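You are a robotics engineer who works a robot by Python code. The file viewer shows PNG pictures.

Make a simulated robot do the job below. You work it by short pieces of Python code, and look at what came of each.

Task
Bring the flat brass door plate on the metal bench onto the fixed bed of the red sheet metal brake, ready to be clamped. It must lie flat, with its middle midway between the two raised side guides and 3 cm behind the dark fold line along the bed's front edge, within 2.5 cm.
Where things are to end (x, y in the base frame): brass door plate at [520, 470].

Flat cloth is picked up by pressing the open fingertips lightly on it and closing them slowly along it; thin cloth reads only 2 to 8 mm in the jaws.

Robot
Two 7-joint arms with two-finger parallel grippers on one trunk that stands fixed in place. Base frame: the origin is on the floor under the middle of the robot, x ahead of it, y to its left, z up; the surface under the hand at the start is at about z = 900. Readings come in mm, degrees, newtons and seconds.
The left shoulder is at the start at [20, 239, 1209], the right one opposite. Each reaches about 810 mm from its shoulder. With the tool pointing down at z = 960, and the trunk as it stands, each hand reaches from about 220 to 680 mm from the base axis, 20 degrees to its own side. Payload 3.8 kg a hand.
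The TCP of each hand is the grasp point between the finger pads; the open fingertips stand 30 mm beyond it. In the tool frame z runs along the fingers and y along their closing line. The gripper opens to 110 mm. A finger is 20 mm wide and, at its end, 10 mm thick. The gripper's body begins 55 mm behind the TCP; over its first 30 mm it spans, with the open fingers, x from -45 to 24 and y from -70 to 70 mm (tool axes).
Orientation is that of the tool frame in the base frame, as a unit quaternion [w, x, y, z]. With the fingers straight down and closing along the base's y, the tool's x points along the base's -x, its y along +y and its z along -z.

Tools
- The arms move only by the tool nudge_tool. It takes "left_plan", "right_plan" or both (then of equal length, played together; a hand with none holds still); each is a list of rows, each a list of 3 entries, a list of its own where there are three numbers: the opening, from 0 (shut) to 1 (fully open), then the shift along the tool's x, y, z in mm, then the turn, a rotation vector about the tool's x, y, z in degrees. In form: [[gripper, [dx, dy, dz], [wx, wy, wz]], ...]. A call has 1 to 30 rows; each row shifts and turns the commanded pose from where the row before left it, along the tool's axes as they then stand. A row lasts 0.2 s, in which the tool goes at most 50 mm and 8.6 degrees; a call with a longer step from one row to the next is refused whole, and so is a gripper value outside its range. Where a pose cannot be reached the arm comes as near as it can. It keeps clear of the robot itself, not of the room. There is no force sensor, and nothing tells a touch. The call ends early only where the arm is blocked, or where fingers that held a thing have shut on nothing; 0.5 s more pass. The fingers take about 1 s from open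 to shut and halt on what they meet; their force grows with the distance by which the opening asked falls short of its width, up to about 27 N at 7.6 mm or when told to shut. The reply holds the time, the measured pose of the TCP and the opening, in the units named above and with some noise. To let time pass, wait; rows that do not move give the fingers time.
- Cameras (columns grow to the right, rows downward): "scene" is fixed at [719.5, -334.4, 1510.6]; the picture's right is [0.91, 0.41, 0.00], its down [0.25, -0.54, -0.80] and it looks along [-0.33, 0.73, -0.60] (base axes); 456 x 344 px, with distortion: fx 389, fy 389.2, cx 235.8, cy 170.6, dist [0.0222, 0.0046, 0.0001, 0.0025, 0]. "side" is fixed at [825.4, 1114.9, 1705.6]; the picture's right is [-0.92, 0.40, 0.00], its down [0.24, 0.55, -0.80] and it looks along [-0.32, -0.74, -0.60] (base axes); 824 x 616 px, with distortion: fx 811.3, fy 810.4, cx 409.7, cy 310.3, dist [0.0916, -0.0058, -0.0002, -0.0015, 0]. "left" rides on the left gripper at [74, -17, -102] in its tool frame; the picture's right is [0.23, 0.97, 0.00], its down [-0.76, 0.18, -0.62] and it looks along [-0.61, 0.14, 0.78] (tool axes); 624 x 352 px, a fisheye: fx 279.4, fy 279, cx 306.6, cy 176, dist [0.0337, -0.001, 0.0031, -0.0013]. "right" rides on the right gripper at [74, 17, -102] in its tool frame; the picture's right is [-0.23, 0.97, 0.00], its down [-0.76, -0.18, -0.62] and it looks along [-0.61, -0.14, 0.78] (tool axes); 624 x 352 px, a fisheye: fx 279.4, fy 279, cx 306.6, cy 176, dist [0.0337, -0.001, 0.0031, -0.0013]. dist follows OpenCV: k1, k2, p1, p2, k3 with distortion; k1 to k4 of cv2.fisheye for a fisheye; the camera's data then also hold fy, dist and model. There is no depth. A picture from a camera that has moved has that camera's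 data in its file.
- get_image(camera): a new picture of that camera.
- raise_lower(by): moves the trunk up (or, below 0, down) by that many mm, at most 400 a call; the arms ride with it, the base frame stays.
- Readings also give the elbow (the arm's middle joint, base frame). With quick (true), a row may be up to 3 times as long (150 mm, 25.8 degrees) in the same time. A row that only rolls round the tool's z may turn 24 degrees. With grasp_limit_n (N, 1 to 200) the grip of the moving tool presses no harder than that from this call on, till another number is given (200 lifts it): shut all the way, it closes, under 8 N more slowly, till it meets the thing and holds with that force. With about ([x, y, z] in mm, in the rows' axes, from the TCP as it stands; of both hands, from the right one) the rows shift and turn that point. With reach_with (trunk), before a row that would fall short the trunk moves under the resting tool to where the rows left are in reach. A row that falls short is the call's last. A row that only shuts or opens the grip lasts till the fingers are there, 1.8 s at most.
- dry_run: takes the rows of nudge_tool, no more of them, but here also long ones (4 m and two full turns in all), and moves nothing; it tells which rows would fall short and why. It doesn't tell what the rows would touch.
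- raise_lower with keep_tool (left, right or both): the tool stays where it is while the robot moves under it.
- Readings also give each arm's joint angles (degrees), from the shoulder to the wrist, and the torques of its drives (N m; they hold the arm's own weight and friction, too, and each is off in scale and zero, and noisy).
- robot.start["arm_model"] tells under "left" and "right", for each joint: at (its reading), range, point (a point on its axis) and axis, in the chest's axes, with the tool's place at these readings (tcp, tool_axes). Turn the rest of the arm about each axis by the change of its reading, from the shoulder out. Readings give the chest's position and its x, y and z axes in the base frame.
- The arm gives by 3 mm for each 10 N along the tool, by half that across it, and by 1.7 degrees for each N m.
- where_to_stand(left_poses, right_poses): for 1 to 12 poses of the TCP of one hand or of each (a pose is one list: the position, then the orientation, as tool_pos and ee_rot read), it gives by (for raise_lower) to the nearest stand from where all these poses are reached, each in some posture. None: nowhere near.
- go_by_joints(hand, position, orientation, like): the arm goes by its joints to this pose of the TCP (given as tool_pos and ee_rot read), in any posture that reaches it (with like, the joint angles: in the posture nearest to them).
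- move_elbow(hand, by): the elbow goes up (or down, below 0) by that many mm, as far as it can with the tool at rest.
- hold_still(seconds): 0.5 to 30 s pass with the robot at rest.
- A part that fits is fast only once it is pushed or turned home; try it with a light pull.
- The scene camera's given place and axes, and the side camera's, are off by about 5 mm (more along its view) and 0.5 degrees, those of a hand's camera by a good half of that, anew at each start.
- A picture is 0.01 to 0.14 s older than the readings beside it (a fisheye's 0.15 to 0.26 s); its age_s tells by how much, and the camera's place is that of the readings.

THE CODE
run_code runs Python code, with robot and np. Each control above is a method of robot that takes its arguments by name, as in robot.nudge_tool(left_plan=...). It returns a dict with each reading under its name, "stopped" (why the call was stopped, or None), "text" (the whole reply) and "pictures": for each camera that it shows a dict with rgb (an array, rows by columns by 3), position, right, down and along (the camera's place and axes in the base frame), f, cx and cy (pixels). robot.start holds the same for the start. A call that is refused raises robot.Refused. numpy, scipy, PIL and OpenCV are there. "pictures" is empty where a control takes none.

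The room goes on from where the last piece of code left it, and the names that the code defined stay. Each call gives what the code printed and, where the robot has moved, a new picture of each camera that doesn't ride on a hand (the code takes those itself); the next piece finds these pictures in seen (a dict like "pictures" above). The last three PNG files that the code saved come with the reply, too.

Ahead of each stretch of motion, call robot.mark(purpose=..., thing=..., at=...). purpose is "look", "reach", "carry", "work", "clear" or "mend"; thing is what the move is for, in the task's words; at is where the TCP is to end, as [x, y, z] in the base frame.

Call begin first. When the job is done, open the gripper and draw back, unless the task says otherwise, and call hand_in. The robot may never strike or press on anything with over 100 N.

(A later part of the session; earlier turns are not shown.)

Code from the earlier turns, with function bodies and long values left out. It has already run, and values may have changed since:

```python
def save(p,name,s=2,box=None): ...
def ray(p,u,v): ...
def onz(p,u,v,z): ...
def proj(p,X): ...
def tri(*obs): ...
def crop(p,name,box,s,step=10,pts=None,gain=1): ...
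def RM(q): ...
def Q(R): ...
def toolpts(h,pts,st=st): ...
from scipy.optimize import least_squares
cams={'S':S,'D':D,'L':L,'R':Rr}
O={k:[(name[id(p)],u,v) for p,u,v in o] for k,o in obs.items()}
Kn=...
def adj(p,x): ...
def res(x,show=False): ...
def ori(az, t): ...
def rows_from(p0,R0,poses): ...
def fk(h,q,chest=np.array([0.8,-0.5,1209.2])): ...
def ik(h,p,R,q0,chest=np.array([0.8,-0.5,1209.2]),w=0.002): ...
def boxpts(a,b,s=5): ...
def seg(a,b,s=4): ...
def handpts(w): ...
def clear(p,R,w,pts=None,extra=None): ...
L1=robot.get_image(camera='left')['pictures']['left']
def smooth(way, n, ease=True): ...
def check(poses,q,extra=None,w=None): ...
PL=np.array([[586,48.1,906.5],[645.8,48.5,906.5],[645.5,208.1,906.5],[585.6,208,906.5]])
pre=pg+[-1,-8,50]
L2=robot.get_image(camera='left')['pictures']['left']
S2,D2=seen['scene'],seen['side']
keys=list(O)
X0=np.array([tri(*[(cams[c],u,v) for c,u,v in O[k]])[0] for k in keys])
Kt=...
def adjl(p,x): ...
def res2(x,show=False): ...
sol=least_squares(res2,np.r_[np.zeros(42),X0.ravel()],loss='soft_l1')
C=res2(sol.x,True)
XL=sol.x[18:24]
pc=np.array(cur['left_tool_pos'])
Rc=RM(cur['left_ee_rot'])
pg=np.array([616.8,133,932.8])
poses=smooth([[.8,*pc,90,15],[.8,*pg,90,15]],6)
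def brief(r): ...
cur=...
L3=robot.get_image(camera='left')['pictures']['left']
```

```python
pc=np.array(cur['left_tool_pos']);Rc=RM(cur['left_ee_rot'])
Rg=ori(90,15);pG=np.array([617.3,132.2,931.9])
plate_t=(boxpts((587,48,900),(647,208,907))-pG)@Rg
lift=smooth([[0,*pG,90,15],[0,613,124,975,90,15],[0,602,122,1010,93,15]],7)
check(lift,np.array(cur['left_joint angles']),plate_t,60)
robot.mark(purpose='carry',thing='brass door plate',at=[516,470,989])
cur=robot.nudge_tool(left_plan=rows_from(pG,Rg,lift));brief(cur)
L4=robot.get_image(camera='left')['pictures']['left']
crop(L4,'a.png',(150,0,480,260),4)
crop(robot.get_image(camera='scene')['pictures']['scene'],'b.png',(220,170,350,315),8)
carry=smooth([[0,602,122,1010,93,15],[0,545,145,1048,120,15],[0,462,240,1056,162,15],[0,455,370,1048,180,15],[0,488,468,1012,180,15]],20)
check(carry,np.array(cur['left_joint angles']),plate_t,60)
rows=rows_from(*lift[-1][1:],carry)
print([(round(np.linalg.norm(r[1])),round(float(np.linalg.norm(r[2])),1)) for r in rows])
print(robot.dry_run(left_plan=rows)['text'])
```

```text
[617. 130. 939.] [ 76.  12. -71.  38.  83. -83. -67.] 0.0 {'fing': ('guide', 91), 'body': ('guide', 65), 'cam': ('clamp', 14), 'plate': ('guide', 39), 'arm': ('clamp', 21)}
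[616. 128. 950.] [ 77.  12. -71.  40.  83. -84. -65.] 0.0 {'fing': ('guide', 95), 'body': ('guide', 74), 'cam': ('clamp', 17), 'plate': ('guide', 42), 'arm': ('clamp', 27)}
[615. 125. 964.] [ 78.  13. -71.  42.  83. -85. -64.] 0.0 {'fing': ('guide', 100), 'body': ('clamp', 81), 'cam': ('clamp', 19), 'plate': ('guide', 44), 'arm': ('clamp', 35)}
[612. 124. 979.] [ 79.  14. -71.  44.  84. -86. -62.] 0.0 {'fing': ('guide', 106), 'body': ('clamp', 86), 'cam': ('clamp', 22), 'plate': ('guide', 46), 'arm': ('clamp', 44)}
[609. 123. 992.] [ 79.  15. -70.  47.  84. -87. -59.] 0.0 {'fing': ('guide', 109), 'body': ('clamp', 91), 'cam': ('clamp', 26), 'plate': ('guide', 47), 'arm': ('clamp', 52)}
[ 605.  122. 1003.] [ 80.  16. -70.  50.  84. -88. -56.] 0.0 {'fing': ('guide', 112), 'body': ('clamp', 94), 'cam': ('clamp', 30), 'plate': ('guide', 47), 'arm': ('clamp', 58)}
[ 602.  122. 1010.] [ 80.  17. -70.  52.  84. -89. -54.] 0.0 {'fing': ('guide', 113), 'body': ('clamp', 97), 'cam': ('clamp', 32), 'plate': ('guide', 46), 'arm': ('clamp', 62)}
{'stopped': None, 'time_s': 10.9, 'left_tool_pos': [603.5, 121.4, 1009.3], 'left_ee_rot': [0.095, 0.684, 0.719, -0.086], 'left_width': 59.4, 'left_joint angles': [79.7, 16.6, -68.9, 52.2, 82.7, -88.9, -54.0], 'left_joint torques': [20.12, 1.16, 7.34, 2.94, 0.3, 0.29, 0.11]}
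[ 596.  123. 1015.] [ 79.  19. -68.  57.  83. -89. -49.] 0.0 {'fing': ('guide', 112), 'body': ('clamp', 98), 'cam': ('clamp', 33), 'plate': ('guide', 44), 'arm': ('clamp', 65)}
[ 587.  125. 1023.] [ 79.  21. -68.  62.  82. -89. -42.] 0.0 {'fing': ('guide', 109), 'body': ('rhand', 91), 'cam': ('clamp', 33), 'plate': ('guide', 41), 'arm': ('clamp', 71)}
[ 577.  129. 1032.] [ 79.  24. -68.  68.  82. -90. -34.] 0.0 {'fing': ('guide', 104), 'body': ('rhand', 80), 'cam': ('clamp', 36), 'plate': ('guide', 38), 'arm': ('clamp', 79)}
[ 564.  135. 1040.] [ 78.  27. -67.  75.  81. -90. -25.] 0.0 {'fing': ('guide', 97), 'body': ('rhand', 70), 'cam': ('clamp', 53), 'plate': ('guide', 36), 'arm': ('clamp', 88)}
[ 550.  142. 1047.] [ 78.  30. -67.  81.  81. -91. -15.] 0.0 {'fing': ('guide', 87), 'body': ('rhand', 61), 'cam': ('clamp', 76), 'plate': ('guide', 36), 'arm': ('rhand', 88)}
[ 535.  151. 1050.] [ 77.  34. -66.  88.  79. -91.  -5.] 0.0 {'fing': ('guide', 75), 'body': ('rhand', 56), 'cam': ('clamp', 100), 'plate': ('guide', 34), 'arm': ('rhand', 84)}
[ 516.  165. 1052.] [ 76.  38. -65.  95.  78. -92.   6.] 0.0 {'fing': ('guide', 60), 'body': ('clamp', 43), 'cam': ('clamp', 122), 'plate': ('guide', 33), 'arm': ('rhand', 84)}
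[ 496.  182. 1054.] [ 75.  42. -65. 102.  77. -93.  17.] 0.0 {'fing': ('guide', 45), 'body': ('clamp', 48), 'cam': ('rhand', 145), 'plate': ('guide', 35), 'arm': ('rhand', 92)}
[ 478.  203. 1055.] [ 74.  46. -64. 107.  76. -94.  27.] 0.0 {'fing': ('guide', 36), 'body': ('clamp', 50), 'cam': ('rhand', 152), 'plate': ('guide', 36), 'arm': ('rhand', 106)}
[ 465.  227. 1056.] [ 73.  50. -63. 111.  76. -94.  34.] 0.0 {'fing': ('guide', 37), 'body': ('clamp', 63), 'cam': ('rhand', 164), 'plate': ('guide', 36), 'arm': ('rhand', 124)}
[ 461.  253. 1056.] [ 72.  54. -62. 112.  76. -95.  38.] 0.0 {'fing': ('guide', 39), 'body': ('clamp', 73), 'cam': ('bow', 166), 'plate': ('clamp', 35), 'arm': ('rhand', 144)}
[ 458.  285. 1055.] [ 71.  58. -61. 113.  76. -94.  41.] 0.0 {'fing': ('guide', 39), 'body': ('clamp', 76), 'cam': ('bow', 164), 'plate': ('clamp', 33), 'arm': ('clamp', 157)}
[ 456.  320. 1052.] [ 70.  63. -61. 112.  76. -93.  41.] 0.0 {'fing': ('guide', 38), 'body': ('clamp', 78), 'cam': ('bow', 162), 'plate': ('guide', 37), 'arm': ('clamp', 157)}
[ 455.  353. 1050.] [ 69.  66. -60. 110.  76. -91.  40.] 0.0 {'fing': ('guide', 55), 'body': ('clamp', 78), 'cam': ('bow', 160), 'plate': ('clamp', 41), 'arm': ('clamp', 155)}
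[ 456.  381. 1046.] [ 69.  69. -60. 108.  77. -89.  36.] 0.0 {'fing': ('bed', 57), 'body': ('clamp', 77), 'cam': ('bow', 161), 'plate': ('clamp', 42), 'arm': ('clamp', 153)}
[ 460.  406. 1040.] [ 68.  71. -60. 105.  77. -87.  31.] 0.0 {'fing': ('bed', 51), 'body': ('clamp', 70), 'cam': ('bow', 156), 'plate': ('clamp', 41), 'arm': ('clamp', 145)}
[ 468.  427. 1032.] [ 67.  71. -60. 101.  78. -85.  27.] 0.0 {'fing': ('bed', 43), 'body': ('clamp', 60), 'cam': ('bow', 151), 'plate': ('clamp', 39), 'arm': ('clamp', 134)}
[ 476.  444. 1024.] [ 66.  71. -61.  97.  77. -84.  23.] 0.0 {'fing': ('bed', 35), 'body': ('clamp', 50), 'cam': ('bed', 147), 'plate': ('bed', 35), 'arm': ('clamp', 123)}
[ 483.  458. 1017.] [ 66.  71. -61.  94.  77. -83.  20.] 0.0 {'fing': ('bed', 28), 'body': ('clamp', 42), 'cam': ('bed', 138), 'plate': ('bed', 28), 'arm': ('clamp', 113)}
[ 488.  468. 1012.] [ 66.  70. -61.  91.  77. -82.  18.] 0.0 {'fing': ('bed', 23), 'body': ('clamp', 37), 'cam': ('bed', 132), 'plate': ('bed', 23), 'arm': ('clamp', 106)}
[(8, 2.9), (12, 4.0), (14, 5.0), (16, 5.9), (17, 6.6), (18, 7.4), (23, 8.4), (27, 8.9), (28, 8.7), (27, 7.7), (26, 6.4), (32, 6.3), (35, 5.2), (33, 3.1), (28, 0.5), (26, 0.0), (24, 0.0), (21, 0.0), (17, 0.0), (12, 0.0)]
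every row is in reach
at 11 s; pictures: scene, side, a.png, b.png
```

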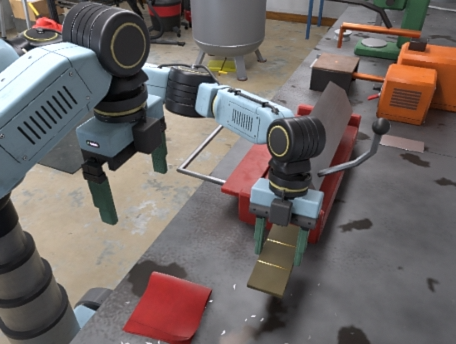

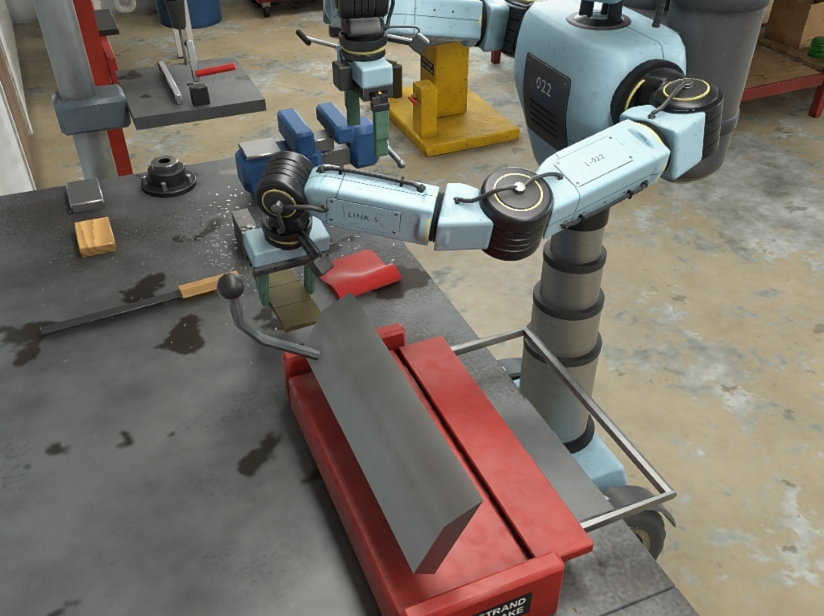

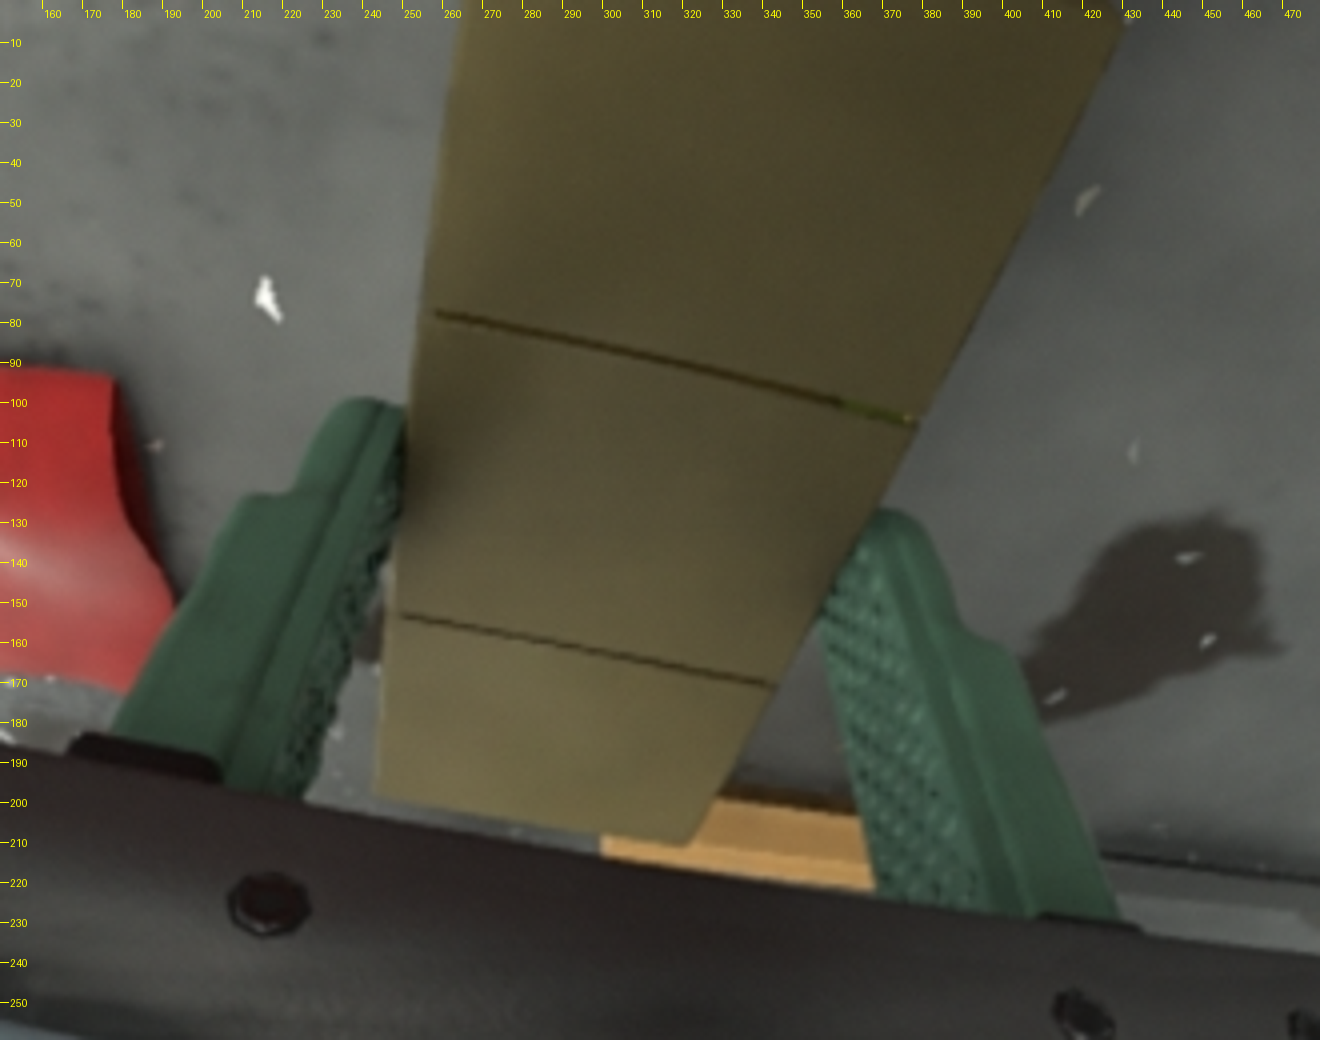

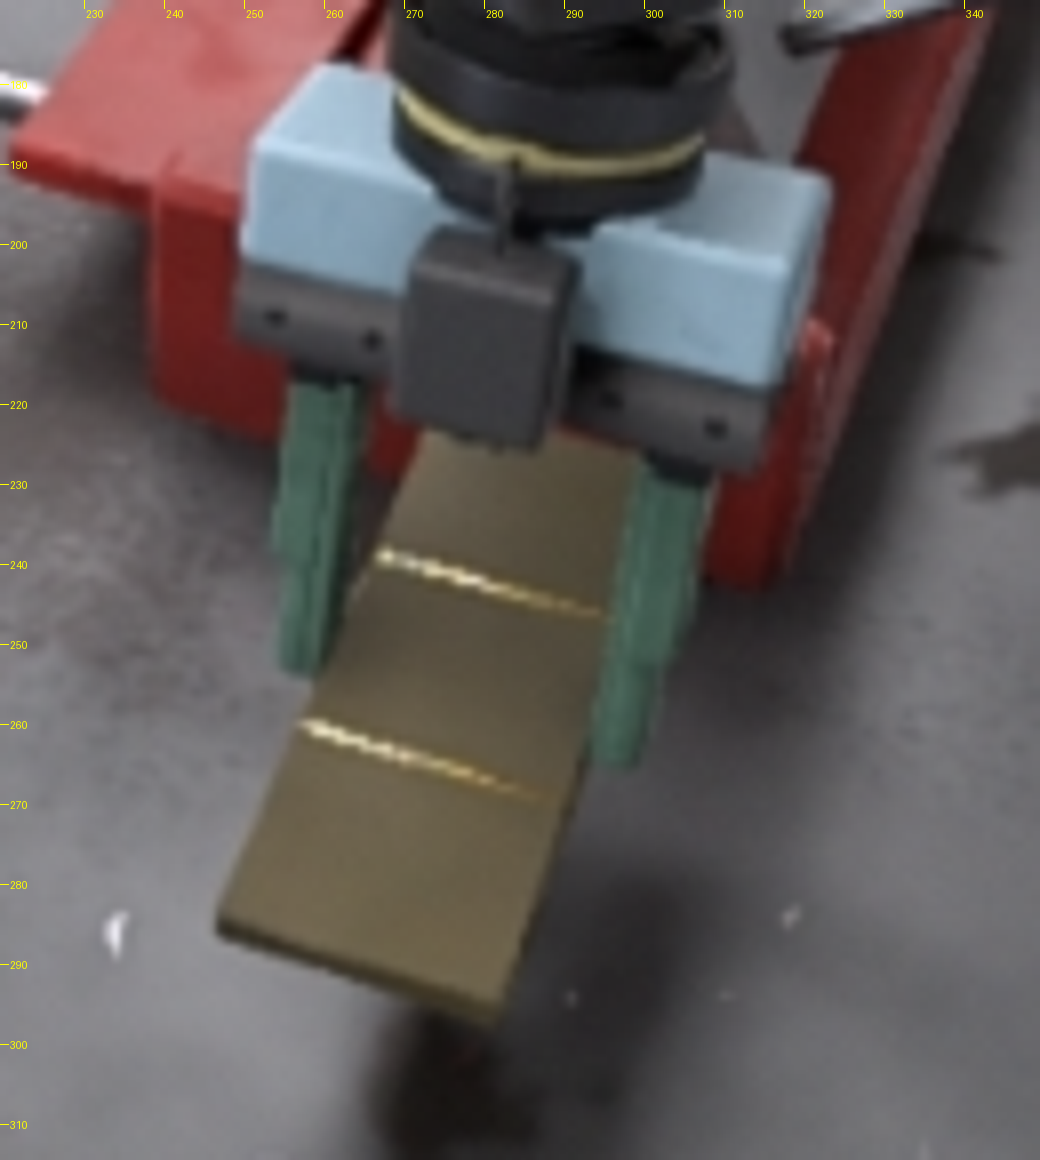

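```python
carry=smooth([[0,602,122,1010,93,15],[0,545,145,1048,120,15],[0,462,240,1056,162,15],[0,458,370,1048,180,15],[0,490,468,1012,180,15]],24)
rows=rows_from(*lift[-1][1:],carry)
print(max(np.linalg.norm(r[2]) for r in rows))
robot.mark(purpose='carry',thing='brass door plate',at=[516,470,989])
cur=robot.nudge_tool(left_plan=rows);brief(cur)
L5=robot.get_image(camera='left')['pictures']['left']
L5a=adjl(L5,XL)
crop(L5,'a.png',(0,0,624,352),2,step=20,pts=proj(L5a,[[490,y,957] for y in range(270,671,50)]))
crop(robot.get_image(camera='scene')['pictures']['scene'],'b.png',(200,20,380,200),6)
crop(robot.get_image(camera='side')['pictures']['side'],'c.png',(350,250,620,520),4)
```

```text
7.43263641319462
{'stopped': None, 'time_s': 16.3, 'left_tool_pos': [491.4, 467.8, 1010.8], 'left_ee_rot': [0.131, 0.0, 0.991, -0.001], 'left_width': 59.4, 'left_joint angles': [66.0, 69.8, -61.4, 90.4, 77.3, -81.5, 18.2], 'left_joint torques': [13.3, 6.51, 9.32, 1.39, -0.32, 0.59, 0.13]}
at 16 s; pictures: scene, side, a.png, b.png, c.png
```

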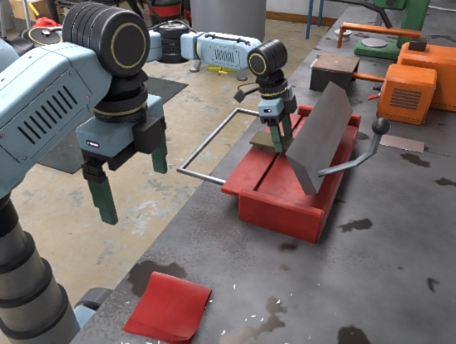

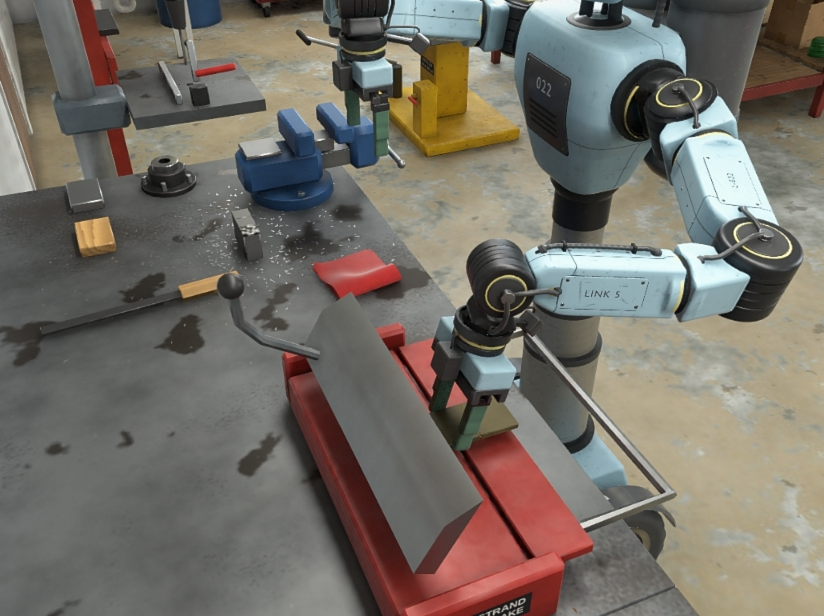

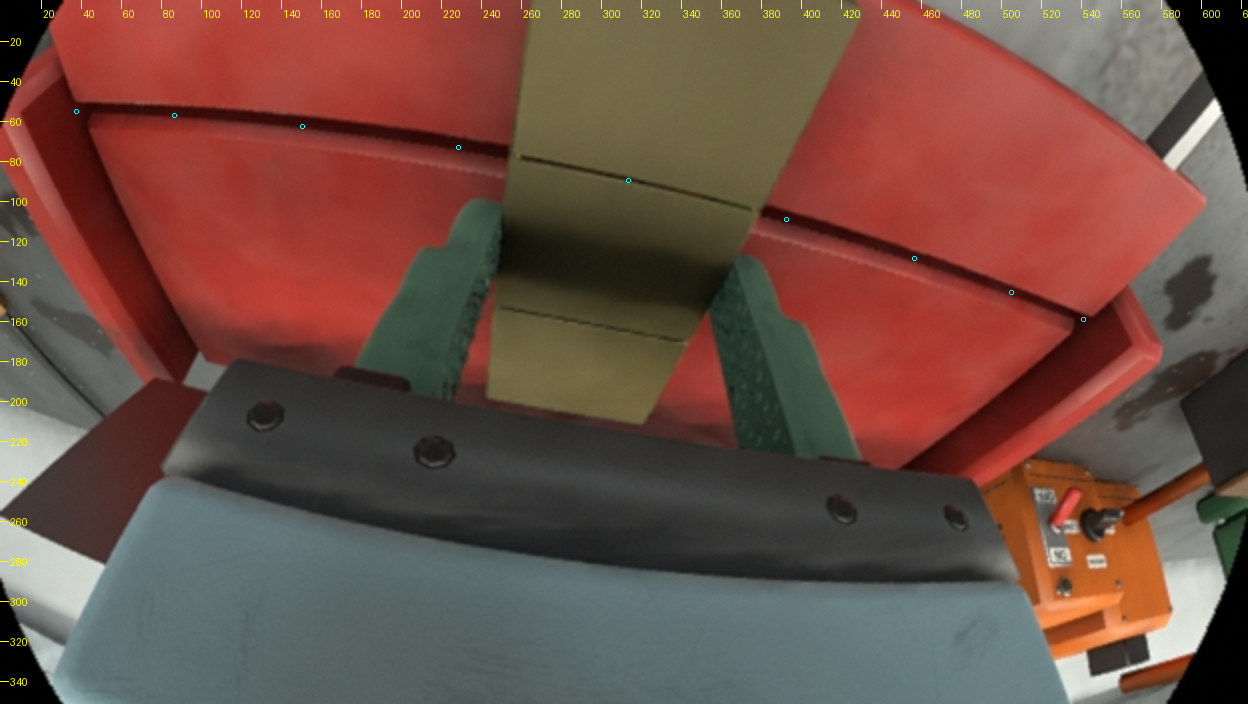

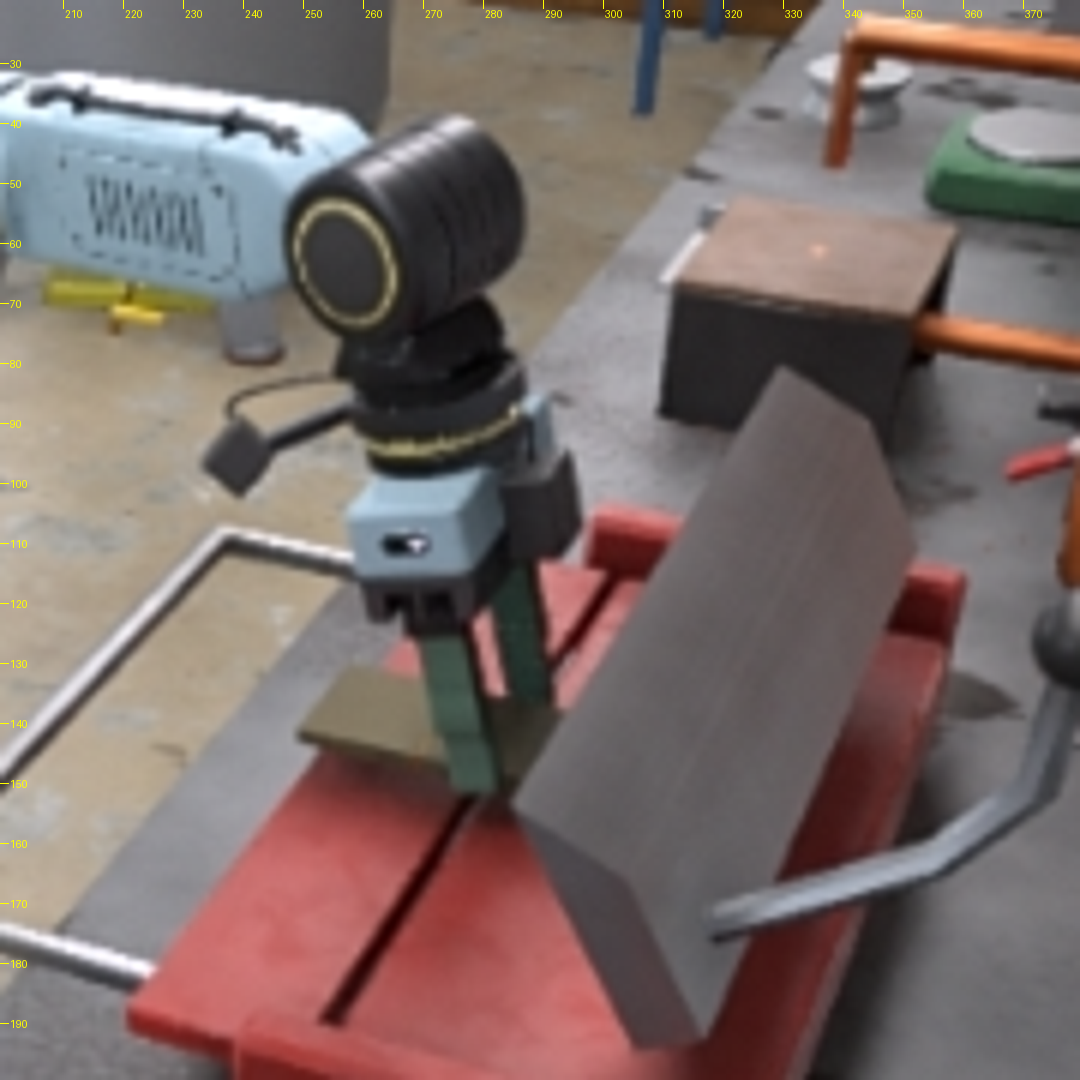

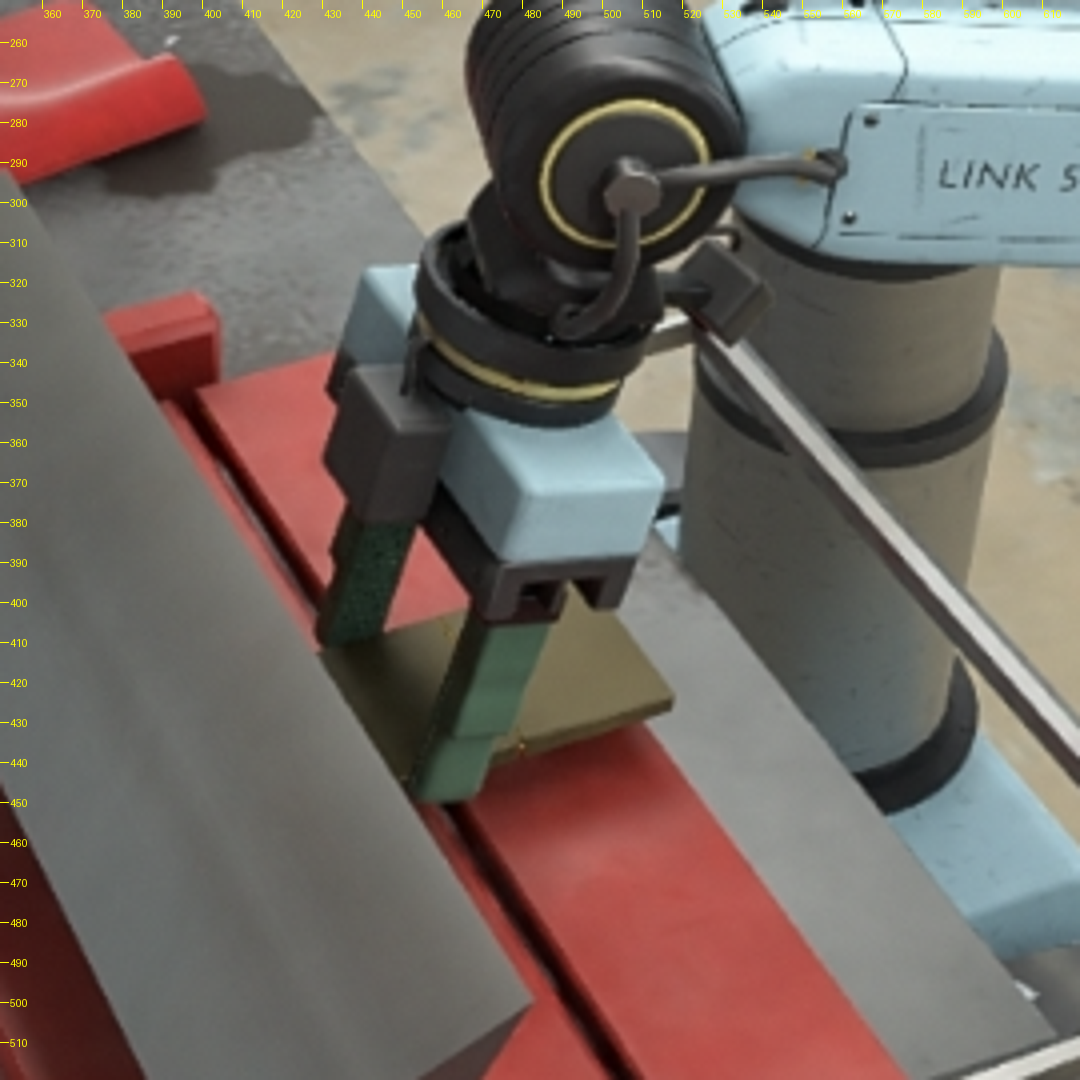

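```python
crop(L5,'a.png',(0,20,130,200),6)
crop(L5,'b.png',(490,70,620,200),8)
print('leaf1',tri((C['S'],278.2,111.2),(C['D'],592.9,542.9),(C['L'],443.5,131.5),(L5a,602.5,101)))
for z in (955,957,960):
    print(z,[onz(L5a,*p,z).round(1) for p in [(44.5,61),(535.5,164),(37,50),(545,159),(602.5,101),(98,175),(452,232)]])
print('bed rear near',tri((C['D'],288.5,378),(L5a,98.5,175.5),(C['L'],197.5,188)))
print('leaf rear near',tri((C['D'],398.5,346.7),(L5a,37,50)))
print('leaf rear far',tri((C['S'],300.3,114.5),(L5a,545,159)))
```

```text
leaf1 (array([416.8, 668.3, 957.6]), [1.1, 0.2, 0.4, 1.5])
955 [array([496.5, 272.8, 955. ]), array([498.4, 672.5, 955. ]), array([486.8, 269. , 955. ]), array([489.6, 676.9, 955. ]), array([417.8, 675.4, 955. ]), array([641.8, 268.7, 955. ]), array([632.7, 674.7, 955. ])]
957 [array([495. , 275.5, 957. ]), array([496.8, 669.2, 957. ]), array([485.5, 271.7, 957. ]), array([488.2, 673.6, 957. ]), array([417.4, 672.1, 957. ]), array([638.2, 271.4, 957. ]), array([629.2, 671.4, 957. ])]
960 [array([492.7, 279.5, 960. ]), array([494.6, 664.3, 960. ]), array([483.5, 275.8, 960. ]), array([486.1, 668.7, 960. ]), array([416.9, 667.2, 960. ]), array([632.7, 275.5, 960. ]), array([624. , 666.5, 960. ])]
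bed rear near (array([646.8, 267.1, 951.8]), [0.9, 1.4, 1.8])
leaf rear near (array([484.7, 272.5, 958.6]), [0.8, 0.8])
leaf rear far (array([484.8, 665.8, 961.7]), [0.0, 0.0])
at 16 s; pictures: a.png, b.png
```

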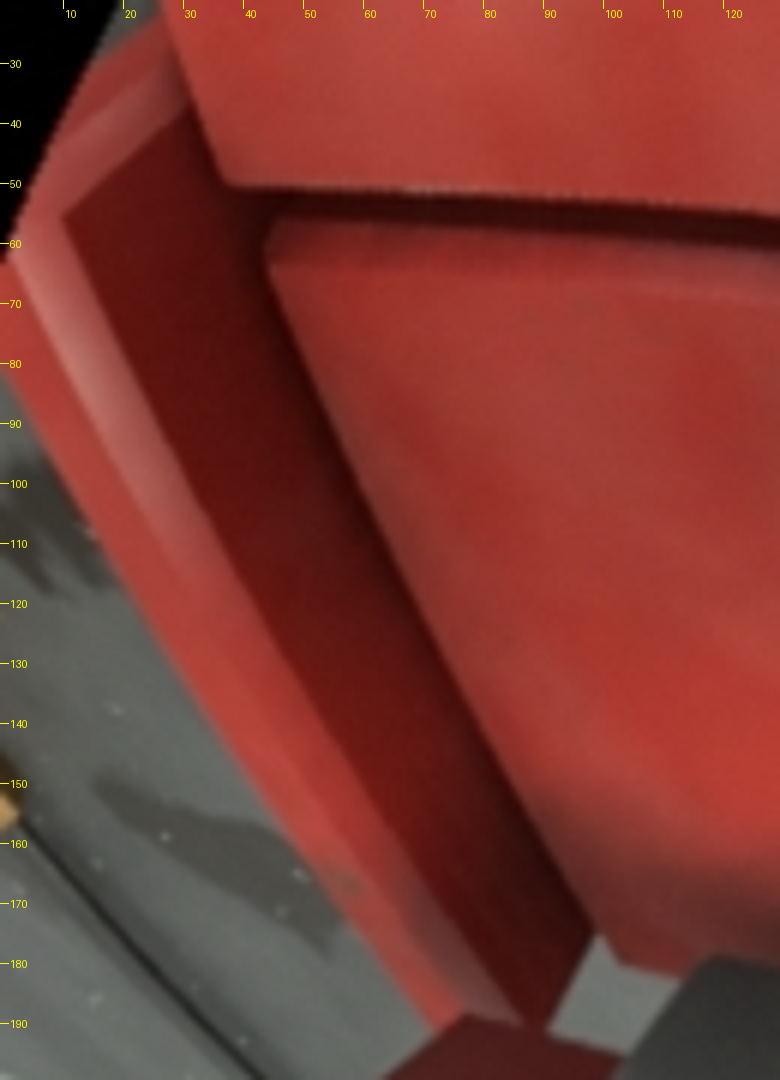

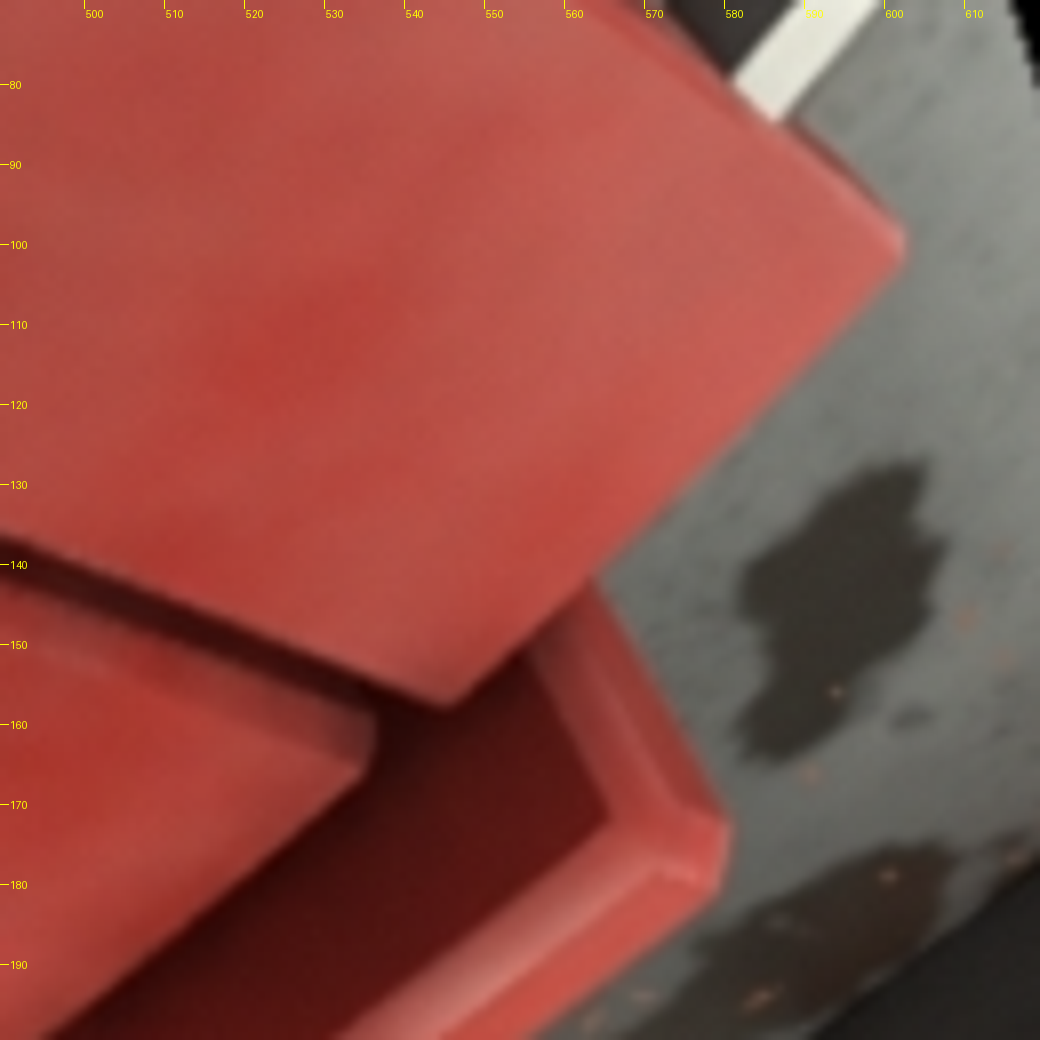

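```python
place=smooth([[0,490,468,1012,180,15],[0,509,470.3,1000,180,15],[0,514.3,470.6,994.5,180,15],[0,514.5,470.6,990.8,180,15]],7)
check(place,np.array(cur['left_joint angles']),None,60)
robot.mark(purpose='carry',thing='brass door plate',at=[515,470,991])
cur=robot.nudge_tool(left_plan=rows_from(*carry[-1][1:],place));brief(cur)
L6=robot.get_image(camera='left')['pictures']['left']
crop(L6,'a.png',(150,0,480,260),4)
crop(robot.get_image(camera='side')['pictures']['side'],'c.png',(380,320,560,500),6)
```

```text
[ 493.  468. 1011.] [ 66.  69. -61.  90.  77. -82.  18.] 0.0 {'fing': ('bed', 22), 'body': ('clamp', 32), 'cam': ('bed', 129), 'arm': ('clamp', 101)}
[ 497.  469. 1009.] [ 66.  69. -62.  88.  77. -82.  17.] 0.0 {'fing': ('bed', 19), 'body': ('clamp', 28), 'cam': ('bed', 126), 'arm': ('clamp', 97)}
[ 502.  470. 1005.] [ 66.  68. -62.  87.  77. -81.  17.] 0.0 {'fing': ('bed', 16), 'body': ('clamp', 24), 'cam': ('bed', 122), 'arm': ('clamp', 91)}
[ 507.  470. 1002.] [ 66.  67. -62.  86.  76. -81.  16.] 0.0 {'fing': ('bed', 12), 'body': ('clamp', 20), 'cam': ('bed', 117), 'arm': ('clamp', 85)}
[512. 470. 998.] [ 66.  66. -62.  84.  76. -81.  16.] 0.0 {'fing': ('bed', 9), 'body': ('clamp', 16), 'cam': ('bed', 112), 'arm': ('clamp', 78)}
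[514. 471. 994.] [ 66.  65. -62.  83.  76. -80.  15.] 0.0 {'fing': ('bed', 5), 'body': ('clamp', 15), 'cam': ('bed', 107), 'arm': ('clamp', 74)}
[514. 471. 991.] [ 66.  65. -62.  83.  76. -80.  15.] 0.0 {'fing': ('bed', 3), 'body': ('clamp', 16), 'cam': ('bed', 104), 'arm': ('clamp', 72)}
{'stopped': None, 'time_s': 17.8, 'left_tool_pos': [514.9, 470.7, 992.4], 'left_ee_rot': [0.131, 0.0, 0.991, 0.002], 'left_width': 59.4, 'left_joint angles': [67.7, 65.5, -64.6, 83.2, 76.2, -79.2, 15.6], 'left_joint torques': [11.97, 4.01, 7.19, 1.55, -0.05, 0.79, 0.13]}
at 18 s; pictures: scene, side, a.png, c.png
```

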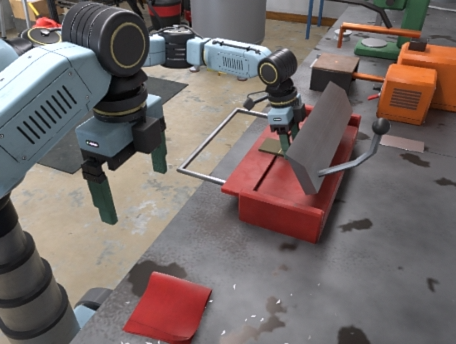

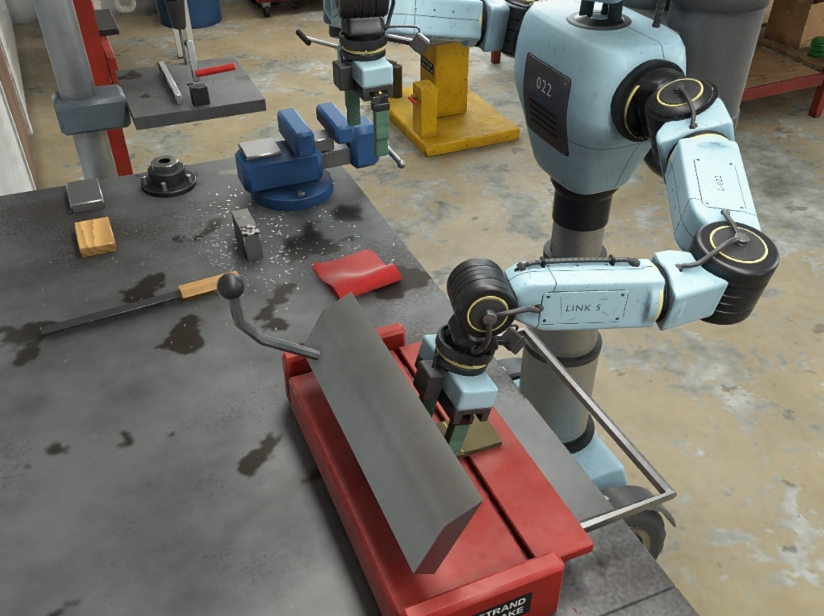

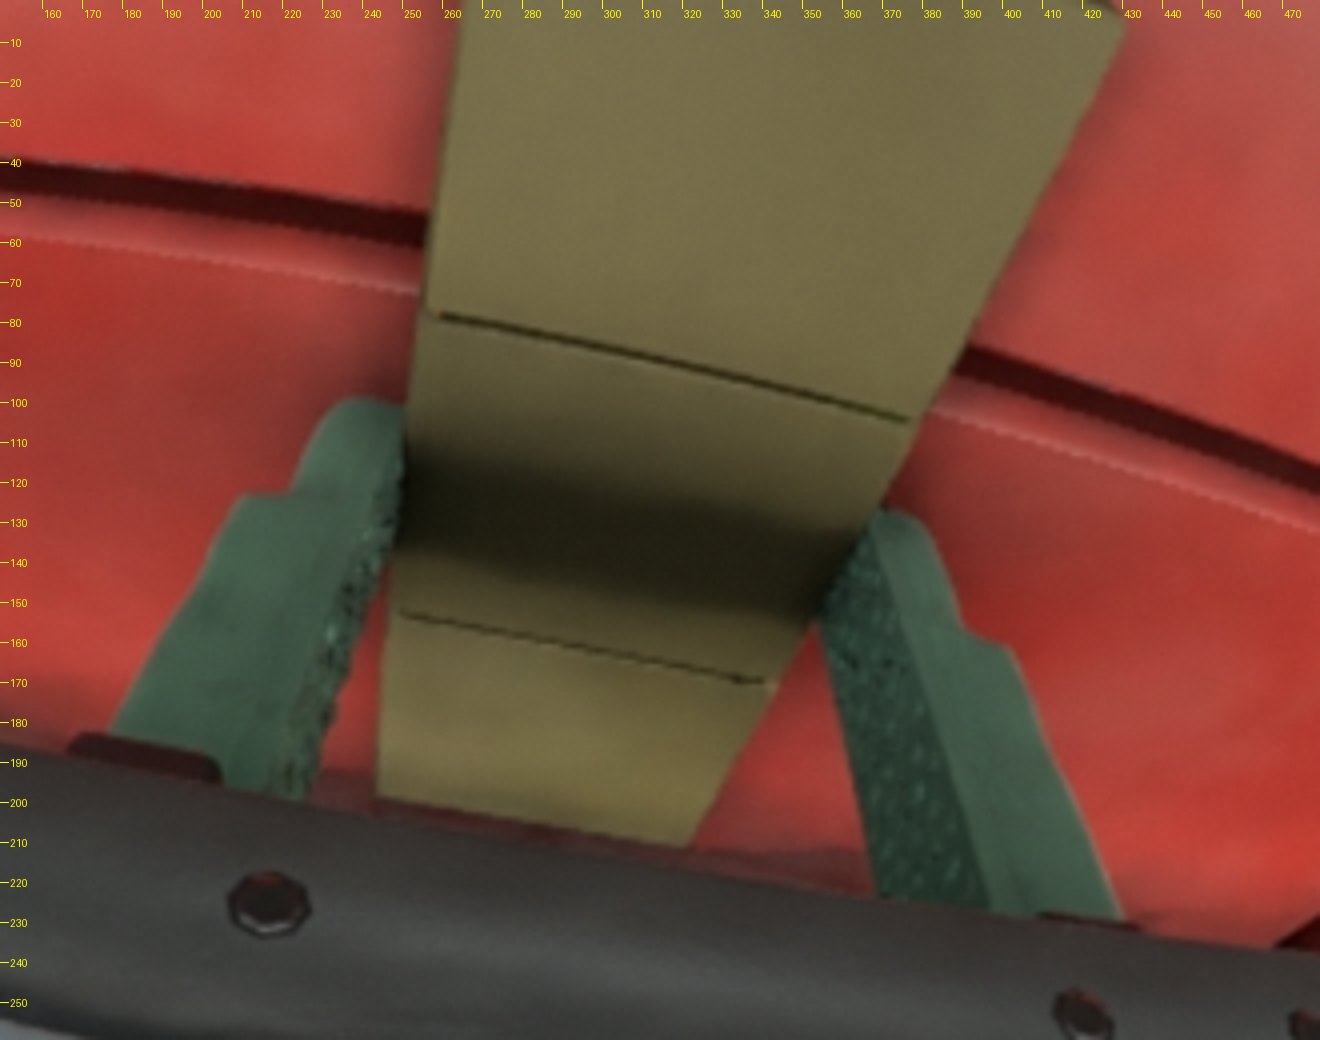

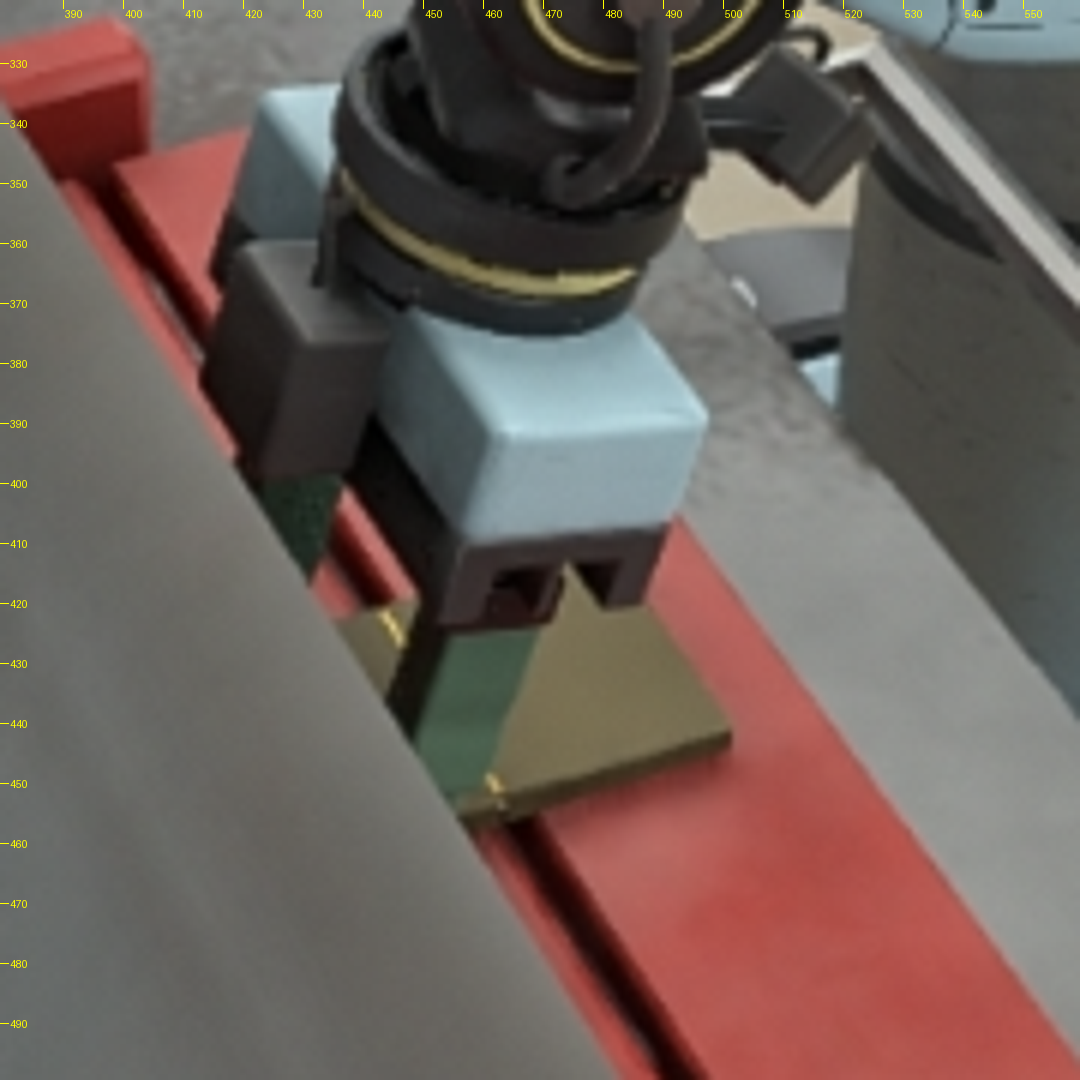

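```python
back=smooth([[.85,514.5,470.6,990.8,180,15],[.95,497,470.6,1025,180,15],[1,420,470.6,1130,180,15]],9)
check(back,np.array(cur['left_joint angles']))
robot.mark(purpose='clear',thing='brass door plate',at=[420,471,1130])
cur=robot.nudge_tool(left_plan=[[.85,[0,0,0],[0,0,0]]]+rows_from(*place[-1][1:],back));brief(cur)
L7=robot.get_image(camera='left')['pictures']['left'];L7a=adjl(L7,XL)
T=[[x,y,966.5] for x in (440,600) for y in (440,500)]+[[520,470,966.5]]
crop(L7,'a.png',(100,20,520,260),3,step=20,pts=proj(L7a,T))
crop(robot.get_image(camera='side')['pictures']['side'],'c.png',(380,320,560,500),6,pts=proj(C['D'],T))
crop(robot.get_image(camera='scene')['pictures']['scene'],'b.png',(170,70,400,255),6,pts=proj(C['S'],T))
```

```text
[ 510.  471. 1000.] [ 68.  67. -64.  85.  77. -80.  16.] 0.0 {'fing': ('bed', 11), 'body': ('clamp', 18), 'cam': ('bed', 115), 'arm': ('clamp', 82)}
[ 503.  471. 1015.] [ 69.  68. -64.  87.  78. -82.  17.] 0.0 {'fing': ('bed', 26), 'body': ('clamp', 22), 'cam': ('bed', 131), 'arm': ('clamp', 98)}
[ 492.  471. 1033.] [ 70.  70. -63.  90.  79. -84.  18.] 0.0 {'fing': ('bed', 44), 'body': ('clamp', 38), 'cam': ('bed', 151), 'arm': ('clamp', 118)}
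[ 479.  471. 1053.] [ 72.  72. -62.  93.  80. -87.  18.] 0.0 {'fing': ('bed', 64), 'body': ('clamp', 60), 'cam': ('clamp', 172), 'arm': ('clamp', 142)}
[ 466.  471. 1074.] [ 73.  74. -61.  95.  82. -89.  19.] 0.0 {'fing': ('clamp', 77), 'body': ('clamp', 84), 'cam': ('bow', 190), 'arm': ('clamp', 167)}
[ 451.  471. 1093.] [ 75.  76. -60.  98.  83. -92.  20.] 0.0 {'fing': ('clamp', 86), 'body': ('clamp', 108), 'cam': ('bow', 206), 'arm': ('clamp', 190)}
[ 438.  471. 1110.] [ 76.  78. -59. 100.  85. -94.  21.] 0.0 {'fing': ('clamp', 98), 'body': ('clamp', 129), 'cam': ('bow', 220), 'arm': ('clamp', 212)}
[ 427.  471. 1122.] [ 77.  79. -58. 102.  86. -96.  21.] 0.0 {'fing': ('clamp', 110), 'body': ('clamp', 146), 'cam': ('bow', 232), 'arm': ('clamp', 229)}
[ 420.  471. 1130.] [ 78.  80. -57. 103.  87. -97.  21.] 0.0 {'fing': ('clamp', 118), 'body': ('clamp', 157), 'cam': ('bow', 240), 'arm': ('clamp', 239)}
{'stopped': None, 'time_s': 20.6, 'left_tool_pos': [420.2, 471.0, 1127.4], 'left_ee_rot': [0.134, 0.002, 0.991, 0.0], 'left_width': 108.5, 'left_joint angles': [75.6, 80.1, -55.3, 103.3, 86.4, -96.2, 21.3], 'left_joint torques': [8.02, 3.27, 6.85, -0.12, -0.08, 0.24, 0.04]}
at 21 s; pictures: scene, side, a.png, c.png, b.png
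```

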